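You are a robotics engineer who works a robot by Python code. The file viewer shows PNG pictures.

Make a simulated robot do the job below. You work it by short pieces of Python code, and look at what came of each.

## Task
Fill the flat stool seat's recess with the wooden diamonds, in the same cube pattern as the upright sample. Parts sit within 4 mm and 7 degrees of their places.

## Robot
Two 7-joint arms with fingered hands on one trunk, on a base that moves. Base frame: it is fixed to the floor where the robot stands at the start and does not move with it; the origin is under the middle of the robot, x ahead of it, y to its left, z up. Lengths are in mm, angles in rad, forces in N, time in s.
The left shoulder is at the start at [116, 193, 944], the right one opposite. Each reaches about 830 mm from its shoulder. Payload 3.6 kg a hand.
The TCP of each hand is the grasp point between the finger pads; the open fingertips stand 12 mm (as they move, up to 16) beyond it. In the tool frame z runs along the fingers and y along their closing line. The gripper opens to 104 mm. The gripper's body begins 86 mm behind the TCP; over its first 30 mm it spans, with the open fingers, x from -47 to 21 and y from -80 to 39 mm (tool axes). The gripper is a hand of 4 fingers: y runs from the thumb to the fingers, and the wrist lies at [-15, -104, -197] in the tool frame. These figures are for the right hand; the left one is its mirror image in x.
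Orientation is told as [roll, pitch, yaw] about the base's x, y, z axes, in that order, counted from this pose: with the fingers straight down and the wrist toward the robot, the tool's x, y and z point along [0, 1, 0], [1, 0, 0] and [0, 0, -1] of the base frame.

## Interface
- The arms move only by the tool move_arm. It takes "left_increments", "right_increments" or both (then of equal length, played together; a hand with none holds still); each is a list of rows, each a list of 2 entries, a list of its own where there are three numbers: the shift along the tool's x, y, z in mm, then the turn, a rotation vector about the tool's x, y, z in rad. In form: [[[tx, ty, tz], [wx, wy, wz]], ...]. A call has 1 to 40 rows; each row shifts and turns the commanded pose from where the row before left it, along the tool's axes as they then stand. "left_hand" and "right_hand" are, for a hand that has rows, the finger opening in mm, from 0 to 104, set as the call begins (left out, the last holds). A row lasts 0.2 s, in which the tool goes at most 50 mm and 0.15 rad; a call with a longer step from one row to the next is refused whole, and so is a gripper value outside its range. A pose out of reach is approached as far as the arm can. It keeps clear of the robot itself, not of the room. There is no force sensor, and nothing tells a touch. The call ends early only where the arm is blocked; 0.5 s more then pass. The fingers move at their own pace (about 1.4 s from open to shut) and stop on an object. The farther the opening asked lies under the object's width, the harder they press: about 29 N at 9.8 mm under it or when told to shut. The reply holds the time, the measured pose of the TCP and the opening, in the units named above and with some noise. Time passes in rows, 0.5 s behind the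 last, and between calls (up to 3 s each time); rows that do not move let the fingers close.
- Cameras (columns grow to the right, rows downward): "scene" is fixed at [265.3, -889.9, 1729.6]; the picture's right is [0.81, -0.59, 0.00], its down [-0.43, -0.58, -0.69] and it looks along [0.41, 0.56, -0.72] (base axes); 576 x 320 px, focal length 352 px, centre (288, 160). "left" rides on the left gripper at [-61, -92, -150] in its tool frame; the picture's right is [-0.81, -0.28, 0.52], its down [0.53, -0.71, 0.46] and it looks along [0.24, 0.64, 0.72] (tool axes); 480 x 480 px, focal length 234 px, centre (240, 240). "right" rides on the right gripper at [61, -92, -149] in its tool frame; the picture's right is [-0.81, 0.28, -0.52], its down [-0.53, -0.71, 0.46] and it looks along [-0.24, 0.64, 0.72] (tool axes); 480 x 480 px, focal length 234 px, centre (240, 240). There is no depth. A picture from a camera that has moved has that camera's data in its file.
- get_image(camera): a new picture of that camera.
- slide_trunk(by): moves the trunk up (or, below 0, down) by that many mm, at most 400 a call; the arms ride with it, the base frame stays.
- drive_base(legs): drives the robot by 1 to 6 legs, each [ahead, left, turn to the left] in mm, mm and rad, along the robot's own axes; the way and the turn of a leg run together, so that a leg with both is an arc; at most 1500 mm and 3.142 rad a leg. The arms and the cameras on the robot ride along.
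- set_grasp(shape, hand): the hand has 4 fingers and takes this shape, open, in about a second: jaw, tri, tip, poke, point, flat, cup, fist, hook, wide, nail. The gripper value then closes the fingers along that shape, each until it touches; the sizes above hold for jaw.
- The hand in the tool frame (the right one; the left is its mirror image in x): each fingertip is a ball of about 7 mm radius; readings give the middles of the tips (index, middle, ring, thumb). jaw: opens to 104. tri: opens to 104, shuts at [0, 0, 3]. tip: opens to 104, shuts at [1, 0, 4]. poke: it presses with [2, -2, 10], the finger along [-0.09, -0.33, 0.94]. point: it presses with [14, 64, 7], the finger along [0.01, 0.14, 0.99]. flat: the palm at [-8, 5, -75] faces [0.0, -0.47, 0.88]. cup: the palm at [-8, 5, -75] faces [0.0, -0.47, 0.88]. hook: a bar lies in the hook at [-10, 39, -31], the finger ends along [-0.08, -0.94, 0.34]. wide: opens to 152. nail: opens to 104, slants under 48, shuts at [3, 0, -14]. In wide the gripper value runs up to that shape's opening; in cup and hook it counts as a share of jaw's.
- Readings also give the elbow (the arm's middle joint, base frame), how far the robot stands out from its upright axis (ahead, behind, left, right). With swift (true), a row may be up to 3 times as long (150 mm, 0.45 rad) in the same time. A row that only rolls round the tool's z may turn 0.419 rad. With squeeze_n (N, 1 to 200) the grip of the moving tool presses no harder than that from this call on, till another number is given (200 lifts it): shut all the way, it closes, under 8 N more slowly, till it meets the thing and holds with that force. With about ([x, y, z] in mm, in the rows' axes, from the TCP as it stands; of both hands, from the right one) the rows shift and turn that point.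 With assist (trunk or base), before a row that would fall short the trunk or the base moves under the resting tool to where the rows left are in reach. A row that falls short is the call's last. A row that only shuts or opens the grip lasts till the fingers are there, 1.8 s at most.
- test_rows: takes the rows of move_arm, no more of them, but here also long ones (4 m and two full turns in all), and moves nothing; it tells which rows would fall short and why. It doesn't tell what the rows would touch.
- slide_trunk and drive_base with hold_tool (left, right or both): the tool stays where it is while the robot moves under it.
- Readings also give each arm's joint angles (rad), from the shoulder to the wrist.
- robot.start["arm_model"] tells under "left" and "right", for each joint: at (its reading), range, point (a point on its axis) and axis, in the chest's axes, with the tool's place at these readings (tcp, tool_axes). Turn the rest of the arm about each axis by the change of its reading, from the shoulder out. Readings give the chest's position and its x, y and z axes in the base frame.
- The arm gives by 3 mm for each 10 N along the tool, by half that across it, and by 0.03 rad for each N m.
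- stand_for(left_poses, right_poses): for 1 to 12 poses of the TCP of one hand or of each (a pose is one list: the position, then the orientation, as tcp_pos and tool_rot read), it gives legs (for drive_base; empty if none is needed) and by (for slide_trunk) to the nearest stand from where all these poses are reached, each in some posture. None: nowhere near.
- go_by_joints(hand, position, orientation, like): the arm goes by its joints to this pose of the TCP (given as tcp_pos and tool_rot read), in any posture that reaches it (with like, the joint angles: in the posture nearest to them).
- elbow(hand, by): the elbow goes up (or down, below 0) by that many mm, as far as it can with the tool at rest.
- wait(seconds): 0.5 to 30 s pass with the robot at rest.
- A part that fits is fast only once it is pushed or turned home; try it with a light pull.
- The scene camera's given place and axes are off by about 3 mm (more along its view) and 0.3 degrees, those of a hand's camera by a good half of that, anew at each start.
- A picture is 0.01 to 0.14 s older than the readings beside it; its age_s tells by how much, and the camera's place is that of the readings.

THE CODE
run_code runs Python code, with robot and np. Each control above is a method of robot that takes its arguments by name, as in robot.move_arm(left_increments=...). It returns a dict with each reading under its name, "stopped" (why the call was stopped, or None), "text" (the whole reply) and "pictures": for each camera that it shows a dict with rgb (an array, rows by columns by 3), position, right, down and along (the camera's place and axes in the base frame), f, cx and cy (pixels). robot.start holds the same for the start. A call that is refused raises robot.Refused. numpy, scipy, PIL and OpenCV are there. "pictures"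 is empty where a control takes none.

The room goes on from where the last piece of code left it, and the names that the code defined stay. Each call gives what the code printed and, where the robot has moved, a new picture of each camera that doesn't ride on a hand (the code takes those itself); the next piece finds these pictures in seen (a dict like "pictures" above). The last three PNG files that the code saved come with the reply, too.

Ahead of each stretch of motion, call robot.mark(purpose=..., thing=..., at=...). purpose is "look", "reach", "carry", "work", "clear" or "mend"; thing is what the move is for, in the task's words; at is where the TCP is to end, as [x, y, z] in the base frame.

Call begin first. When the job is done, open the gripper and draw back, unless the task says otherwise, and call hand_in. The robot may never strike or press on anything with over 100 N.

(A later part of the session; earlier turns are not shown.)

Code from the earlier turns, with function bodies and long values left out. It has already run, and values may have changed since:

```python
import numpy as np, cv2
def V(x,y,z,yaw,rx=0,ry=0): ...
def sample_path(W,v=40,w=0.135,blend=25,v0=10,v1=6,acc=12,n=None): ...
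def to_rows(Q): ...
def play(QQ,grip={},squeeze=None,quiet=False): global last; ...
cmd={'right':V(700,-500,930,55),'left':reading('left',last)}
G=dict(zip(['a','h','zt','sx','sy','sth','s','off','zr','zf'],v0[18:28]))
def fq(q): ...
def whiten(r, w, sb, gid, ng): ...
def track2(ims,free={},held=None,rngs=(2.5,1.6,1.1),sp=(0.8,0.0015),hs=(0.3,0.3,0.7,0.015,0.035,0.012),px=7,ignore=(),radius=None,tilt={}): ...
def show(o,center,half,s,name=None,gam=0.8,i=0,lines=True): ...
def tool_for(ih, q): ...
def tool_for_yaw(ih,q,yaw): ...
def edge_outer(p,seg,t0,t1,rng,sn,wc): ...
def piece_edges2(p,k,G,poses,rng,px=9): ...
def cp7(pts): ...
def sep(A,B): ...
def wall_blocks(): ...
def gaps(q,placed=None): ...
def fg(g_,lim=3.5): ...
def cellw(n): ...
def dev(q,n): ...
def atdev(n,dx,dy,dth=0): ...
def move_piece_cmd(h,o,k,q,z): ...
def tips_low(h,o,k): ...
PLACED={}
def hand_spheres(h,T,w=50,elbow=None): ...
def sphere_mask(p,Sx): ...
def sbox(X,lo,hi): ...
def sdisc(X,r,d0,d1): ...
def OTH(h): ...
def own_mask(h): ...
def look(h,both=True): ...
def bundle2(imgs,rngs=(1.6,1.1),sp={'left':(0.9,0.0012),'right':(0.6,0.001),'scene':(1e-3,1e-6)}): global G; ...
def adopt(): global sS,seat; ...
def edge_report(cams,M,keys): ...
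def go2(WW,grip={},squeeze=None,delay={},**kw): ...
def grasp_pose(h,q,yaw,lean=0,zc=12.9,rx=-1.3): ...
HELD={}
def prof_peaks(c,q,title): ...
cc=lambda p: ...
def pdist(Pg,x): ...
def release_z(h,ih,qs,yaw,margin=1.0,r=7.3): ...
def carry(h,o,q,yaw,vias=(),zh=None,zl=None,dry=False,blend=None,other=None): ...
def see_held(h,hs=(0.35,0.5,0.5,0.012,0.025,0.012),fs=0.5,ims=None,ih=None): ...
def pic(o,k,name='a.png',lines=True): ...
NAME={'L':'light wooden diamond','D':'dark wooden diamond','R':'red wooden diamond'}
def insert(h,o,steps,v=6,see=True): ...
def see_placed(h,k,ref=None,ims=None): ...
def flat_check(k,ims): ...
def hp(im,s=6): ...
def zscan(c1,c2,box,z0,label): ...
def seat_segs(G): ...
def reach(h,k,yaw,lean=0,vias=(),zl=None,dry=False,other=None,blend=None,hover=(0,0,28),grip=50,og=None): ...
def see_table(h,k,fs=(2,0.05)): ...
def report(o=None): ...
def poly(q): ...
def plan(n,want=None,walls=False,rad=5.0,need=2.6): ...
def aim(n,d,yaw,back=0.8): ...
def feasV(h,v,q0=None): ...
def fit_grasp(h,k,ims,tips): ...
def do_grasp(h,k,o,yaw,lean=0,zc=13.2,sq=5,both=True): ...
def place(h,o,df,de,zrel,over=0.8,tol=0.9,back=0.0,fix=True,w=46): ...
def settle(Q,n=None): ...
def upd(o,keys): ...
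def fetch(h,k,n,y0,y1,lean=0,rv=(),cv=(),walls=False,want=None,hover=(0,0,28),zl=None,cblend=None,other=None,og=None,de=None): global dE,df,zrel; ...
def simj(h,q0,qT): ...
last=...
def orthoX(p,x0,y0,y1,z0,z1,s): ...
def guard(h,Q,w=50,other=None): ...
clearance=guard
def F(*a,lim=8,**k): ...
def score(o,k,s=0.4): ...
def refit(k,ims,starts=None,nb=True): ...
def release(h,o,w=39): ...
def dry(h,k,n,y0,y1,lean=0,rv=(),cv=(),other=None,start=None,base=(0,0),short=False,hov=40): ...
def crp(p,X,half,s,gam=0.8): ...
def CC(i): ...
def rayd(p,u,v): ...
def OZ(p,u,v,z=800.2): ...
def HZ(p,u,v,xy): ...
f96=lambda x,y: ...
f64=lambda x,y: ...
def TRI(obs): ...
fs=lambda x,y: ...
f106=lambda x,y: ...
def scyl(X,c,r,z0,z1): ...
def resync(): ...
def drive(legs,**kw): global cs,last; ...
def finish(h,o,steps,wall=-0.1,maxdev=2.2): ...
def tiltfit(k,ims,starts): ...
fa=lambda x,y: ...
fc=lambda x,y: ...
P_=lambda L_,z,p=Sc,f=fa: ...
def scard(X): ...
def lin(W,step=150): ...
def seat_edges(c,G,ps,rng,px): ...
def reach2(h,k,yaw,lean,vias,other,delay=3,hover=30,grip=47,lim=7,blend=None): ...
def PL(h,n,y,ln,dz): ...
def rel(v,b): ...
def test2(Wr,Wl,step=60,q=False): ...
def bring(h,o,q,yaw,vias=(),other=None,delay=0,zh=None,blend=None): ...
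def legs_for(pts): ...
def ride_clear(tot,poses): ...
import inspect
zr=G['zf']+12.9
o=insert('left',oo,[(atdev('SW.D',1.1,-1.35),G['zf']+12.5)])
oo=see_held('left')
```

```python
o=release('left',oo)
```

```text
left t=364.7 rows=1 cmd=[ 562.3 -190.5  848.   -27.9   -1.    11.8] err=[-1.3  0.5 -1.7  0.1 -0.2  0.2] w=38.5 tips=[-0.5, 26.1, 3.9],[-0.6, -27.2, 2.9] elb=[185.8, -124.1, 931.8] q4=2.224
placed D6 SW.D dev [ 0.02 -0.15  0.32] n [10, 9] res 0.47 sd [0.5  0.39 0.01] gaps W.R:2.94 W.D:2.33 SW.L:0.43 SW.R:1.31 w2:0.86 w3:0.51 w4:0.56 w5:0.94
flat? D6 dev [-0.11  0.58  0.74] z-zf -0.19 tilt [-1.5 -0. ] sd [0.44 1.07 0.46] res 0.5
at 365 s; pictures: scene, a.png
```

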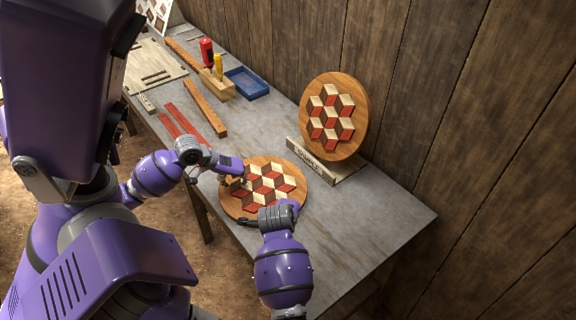

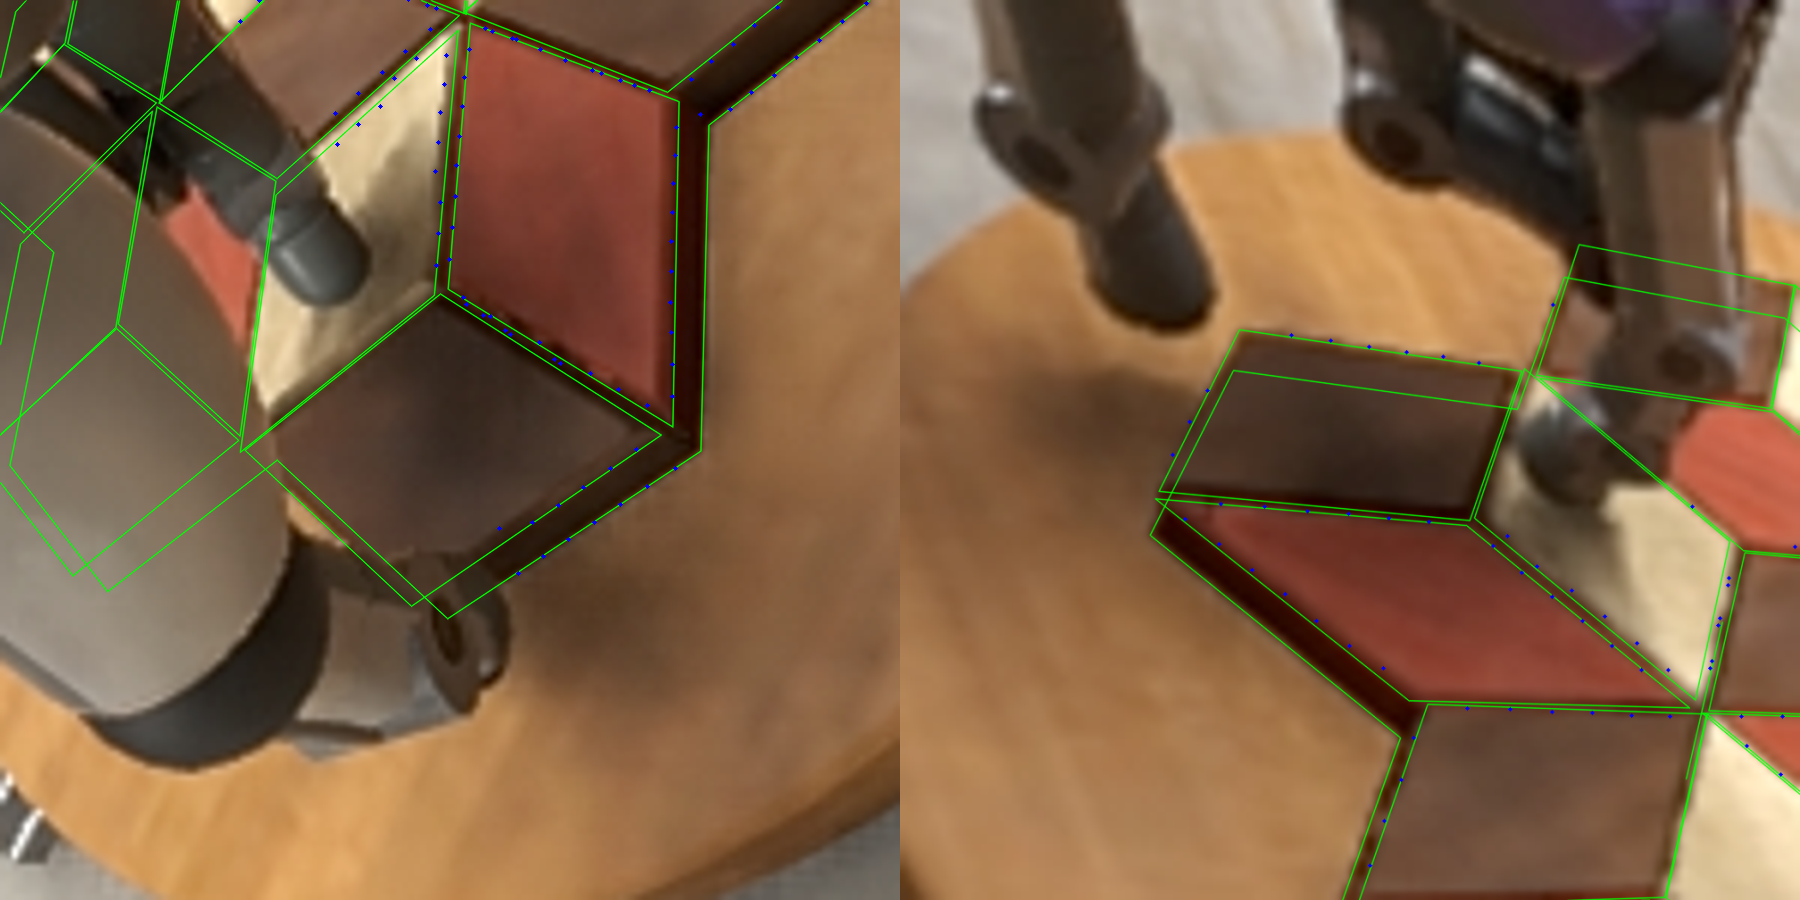

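```python
tg=V(545,-70,925,-35); tg[4:]=cmd['left'][4:]
QL=sample_path([cmd['left'],cmd['left']+V(0,0,45,0),tg],blend=[28],v0=6)
print(len(QL),clearance('left',QL,39,[cmd['right']]))
t=robot.test_rows(left_increments=to_rows(QL))['text'];print(t)
if t.startswith('every row'):
    robot.mark(purpose='clear',thing='stool seat',at=[float(x) for x in tg[:3]])
    play({'left':settle(QL,1)})
ims=look('left')
from PIL import Image
L=robot.get_image(camera='left')['pictures']['left']['rgb'];R_=robot.get_image(camera='right')['pictures']['right']['rgb']
Image.fromarray(np.hstack([L,R_])).resize((1920,960),Image.LANCZOS).save('b.png')
```

```text
8 {}
every row is in reach
left fingertips at the last pose, as now bent (base frame): [[565.0, -84.0, 920.0], [539.0, -68.0, 974.0], [543.0, -55.0, 985.0], [520.0, -53.0, 920.0]]
left t=366.6 rows=8 cmd=[545.  -70.  925.  -35.   -1.   11.8] err=[-3.1  0.4 -1.2  0.  -0.5  0.3] w=38.4 tips=[-0.5, 26.1, 3.9],[0.1, -27.2, 3.4] elb=[194.3, -48.7, 963.5] q4=2.238
at 367 s; pictures: scene, b.png
```

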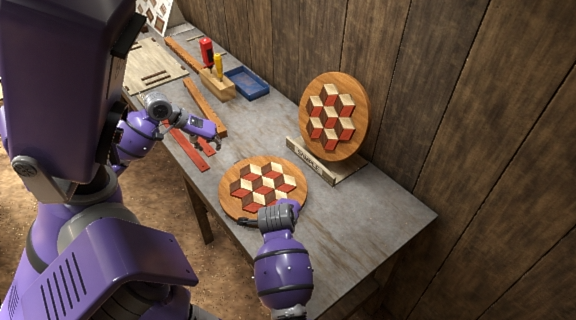

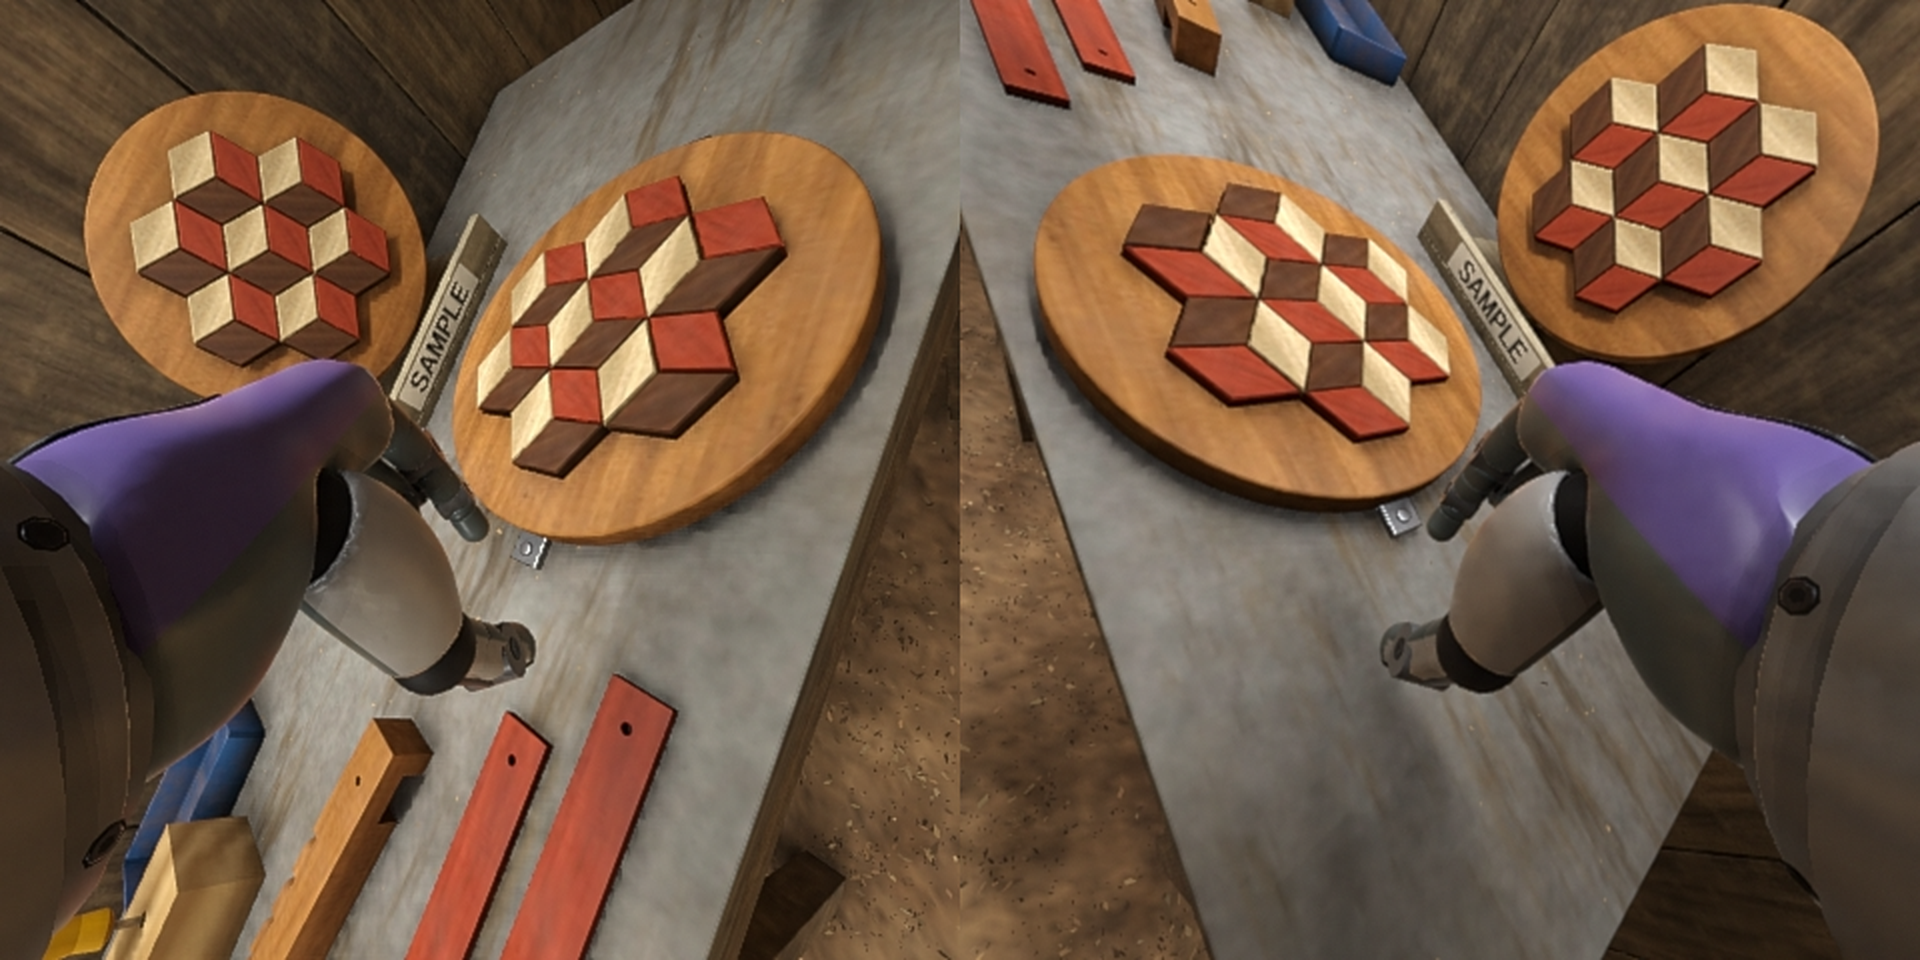

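```python
ims=look('left')
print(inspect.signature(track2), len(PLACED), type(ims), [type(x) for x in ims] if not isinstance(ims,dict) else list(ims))
o=track2(ims,free={k:(2,0.04) for k in PLACED},px=5,rngs=(3,2,1.2))
for k,n_ in PLACED.items():
    print(k,n_,dev(o['ps'][k],n_).round(1),o['n'][k],round(o['res'][k],2))
import cv2
def rect(p,z,c=(633.6,-240.6),s=3.0,half=150):
    n=int(2*half*s);u,v=np.meshgrid(np.arange(n),np.arange(n))
    P=np.stack([c[0]+half-v/s,c[1]+half-u/s,np.full(u.shape,z)],-1)-np.array(p['position'])
    d=P@np.array(p['along']);x=p['cx']+p['f']*(P@np.array(p['right']))/d-0.5;y=p['cy']+p['f']*(P@np.array(p['down']))/d-0.5
    return cv2.remap(np.ascontiguousarray(p['rgb']),x.astype(np.float32),y.astype(np.float32),cv2.INTER_CUBIC)
pl=robot.get_image(camera='left')['pictures']['left'];pr=robot.get_image(camera='right')['pictures']['right']
Image.fromarray(np.hstack([rect(pl,G['zf']+16.55),rect(pr,G['zf']+16.55)])).save('b.png')
```

```text
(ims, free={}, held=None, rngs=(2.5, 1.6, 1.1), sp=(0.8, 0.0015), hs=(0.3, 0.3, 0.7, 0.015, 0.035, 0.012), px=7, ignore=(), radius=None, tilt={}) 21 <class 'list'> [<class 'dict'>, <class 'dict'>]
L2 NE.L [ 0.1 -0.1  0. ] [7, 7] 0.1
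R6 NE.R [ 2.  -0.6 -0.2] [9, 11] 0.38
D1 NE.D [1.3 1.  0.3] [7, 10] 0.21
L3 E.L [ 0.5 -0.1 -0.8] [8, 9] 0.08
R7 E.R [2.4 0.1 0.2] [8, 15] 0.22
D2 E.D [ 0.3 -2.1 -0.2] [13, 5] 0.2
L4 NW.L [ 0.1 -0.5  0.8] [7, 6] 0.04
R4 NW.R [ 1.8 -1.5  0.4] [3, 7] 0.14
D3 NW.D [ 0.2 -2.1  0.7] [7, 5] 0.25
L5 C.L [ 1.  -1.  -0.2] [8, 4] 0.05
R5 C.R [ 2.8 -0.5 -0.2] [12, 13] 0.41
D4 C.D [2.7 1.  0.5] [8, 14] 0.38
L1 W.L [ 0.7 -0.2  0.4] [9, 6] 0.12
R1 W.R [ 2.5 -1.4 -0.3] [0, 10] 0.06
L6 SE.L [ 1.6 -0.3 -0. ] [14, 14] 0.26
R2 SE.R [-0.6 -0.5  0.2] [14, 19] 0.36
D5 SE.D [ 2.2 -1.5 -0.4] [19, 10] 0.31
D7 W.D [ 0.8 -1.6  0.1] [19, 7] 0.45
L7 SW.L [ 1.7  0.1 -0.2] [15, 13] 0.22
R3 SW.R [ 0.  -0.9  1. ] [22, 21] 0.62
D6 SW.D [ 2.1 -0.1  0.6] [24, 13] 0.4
at 367 s; pictures: b.png
```

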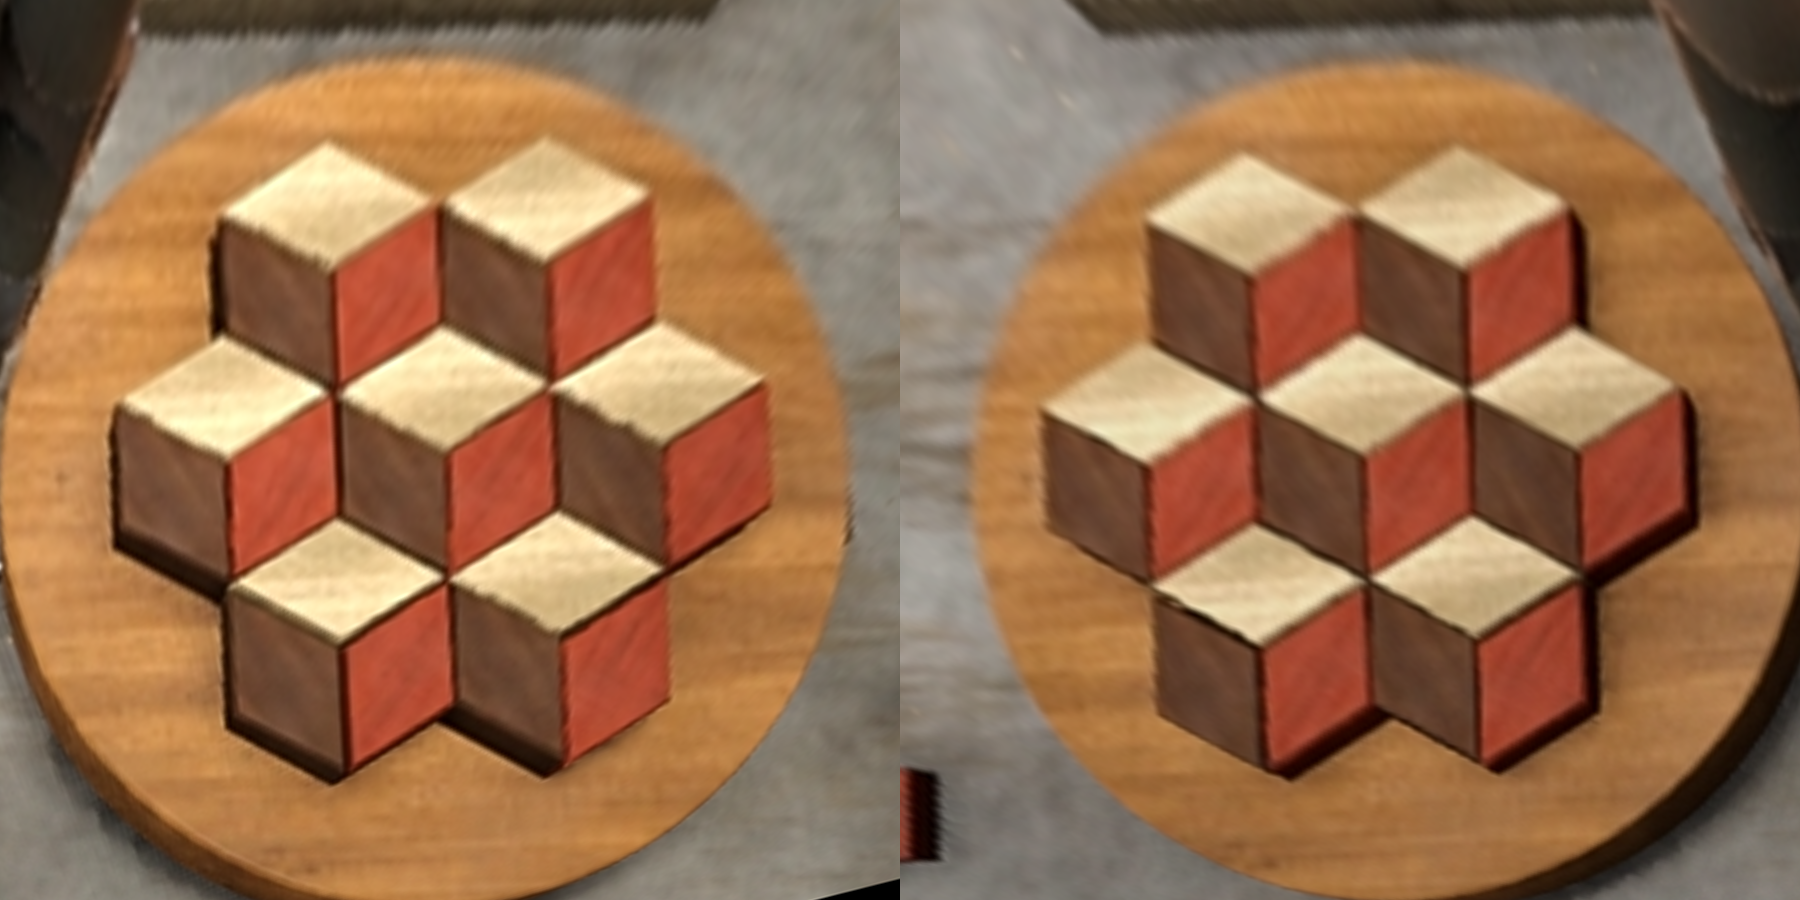

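```python
a=robot.start['pictures']['scene']['rgb'];b=robot.get_image(camera='scene')['pictures']['scene']['rgb']
cr=lambda x:Image.fromarray(x[0:260,90:450]).resize((936,676),Image.LANCZOS)
Image.fromarray(np.hstack([np.array(cr(a)),np.array(cr(b))])).save('b.png')
print(last['left_width'],last['right_width'],HELD)
```

```text
38.4 38.8 {}
at 367 s; pictures: b.png
```

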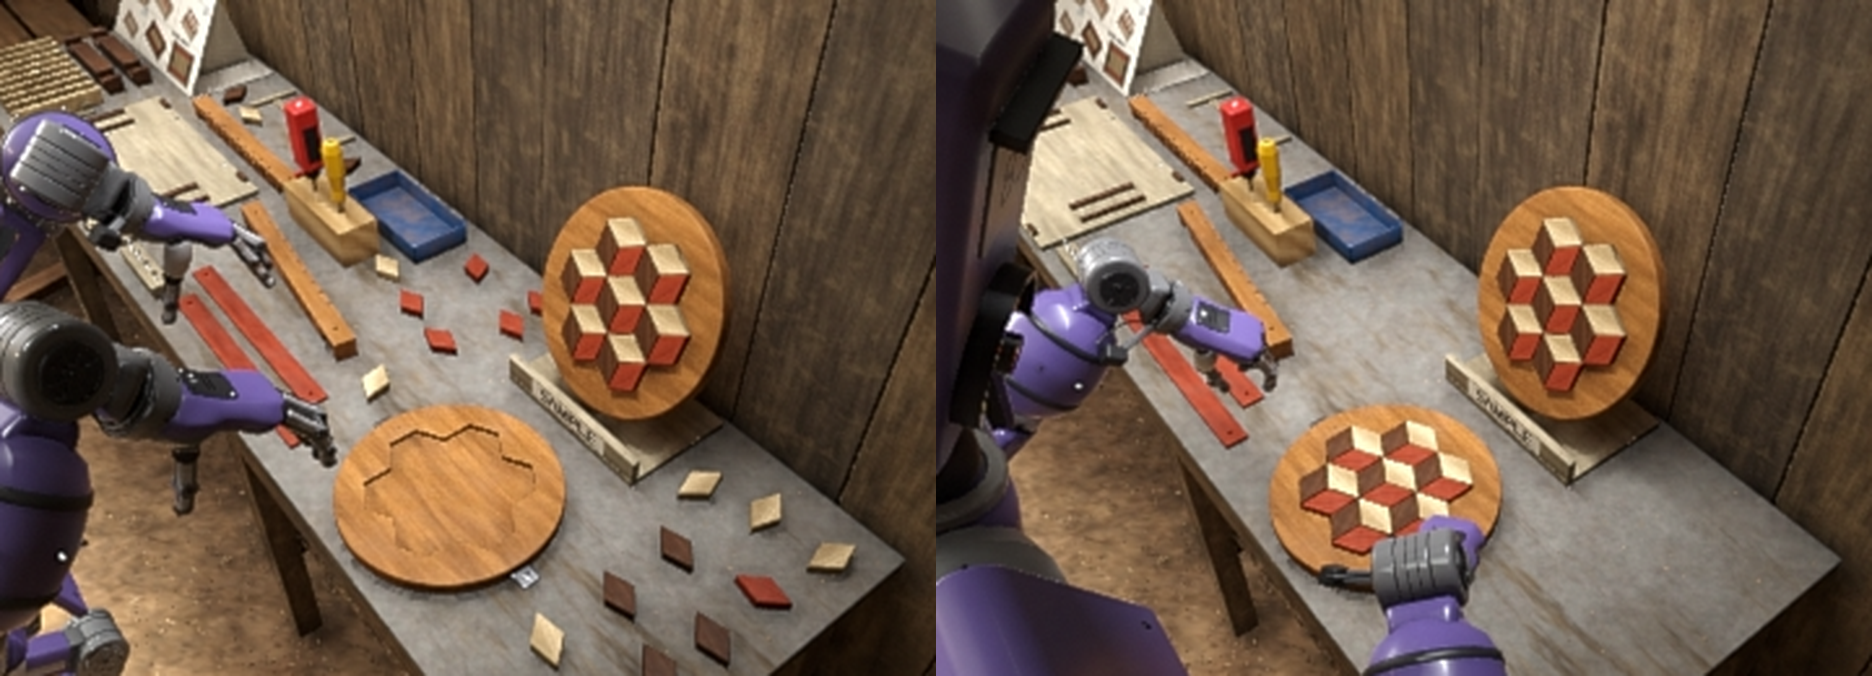

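Request:
hand_in()

```text
Handed in.
```

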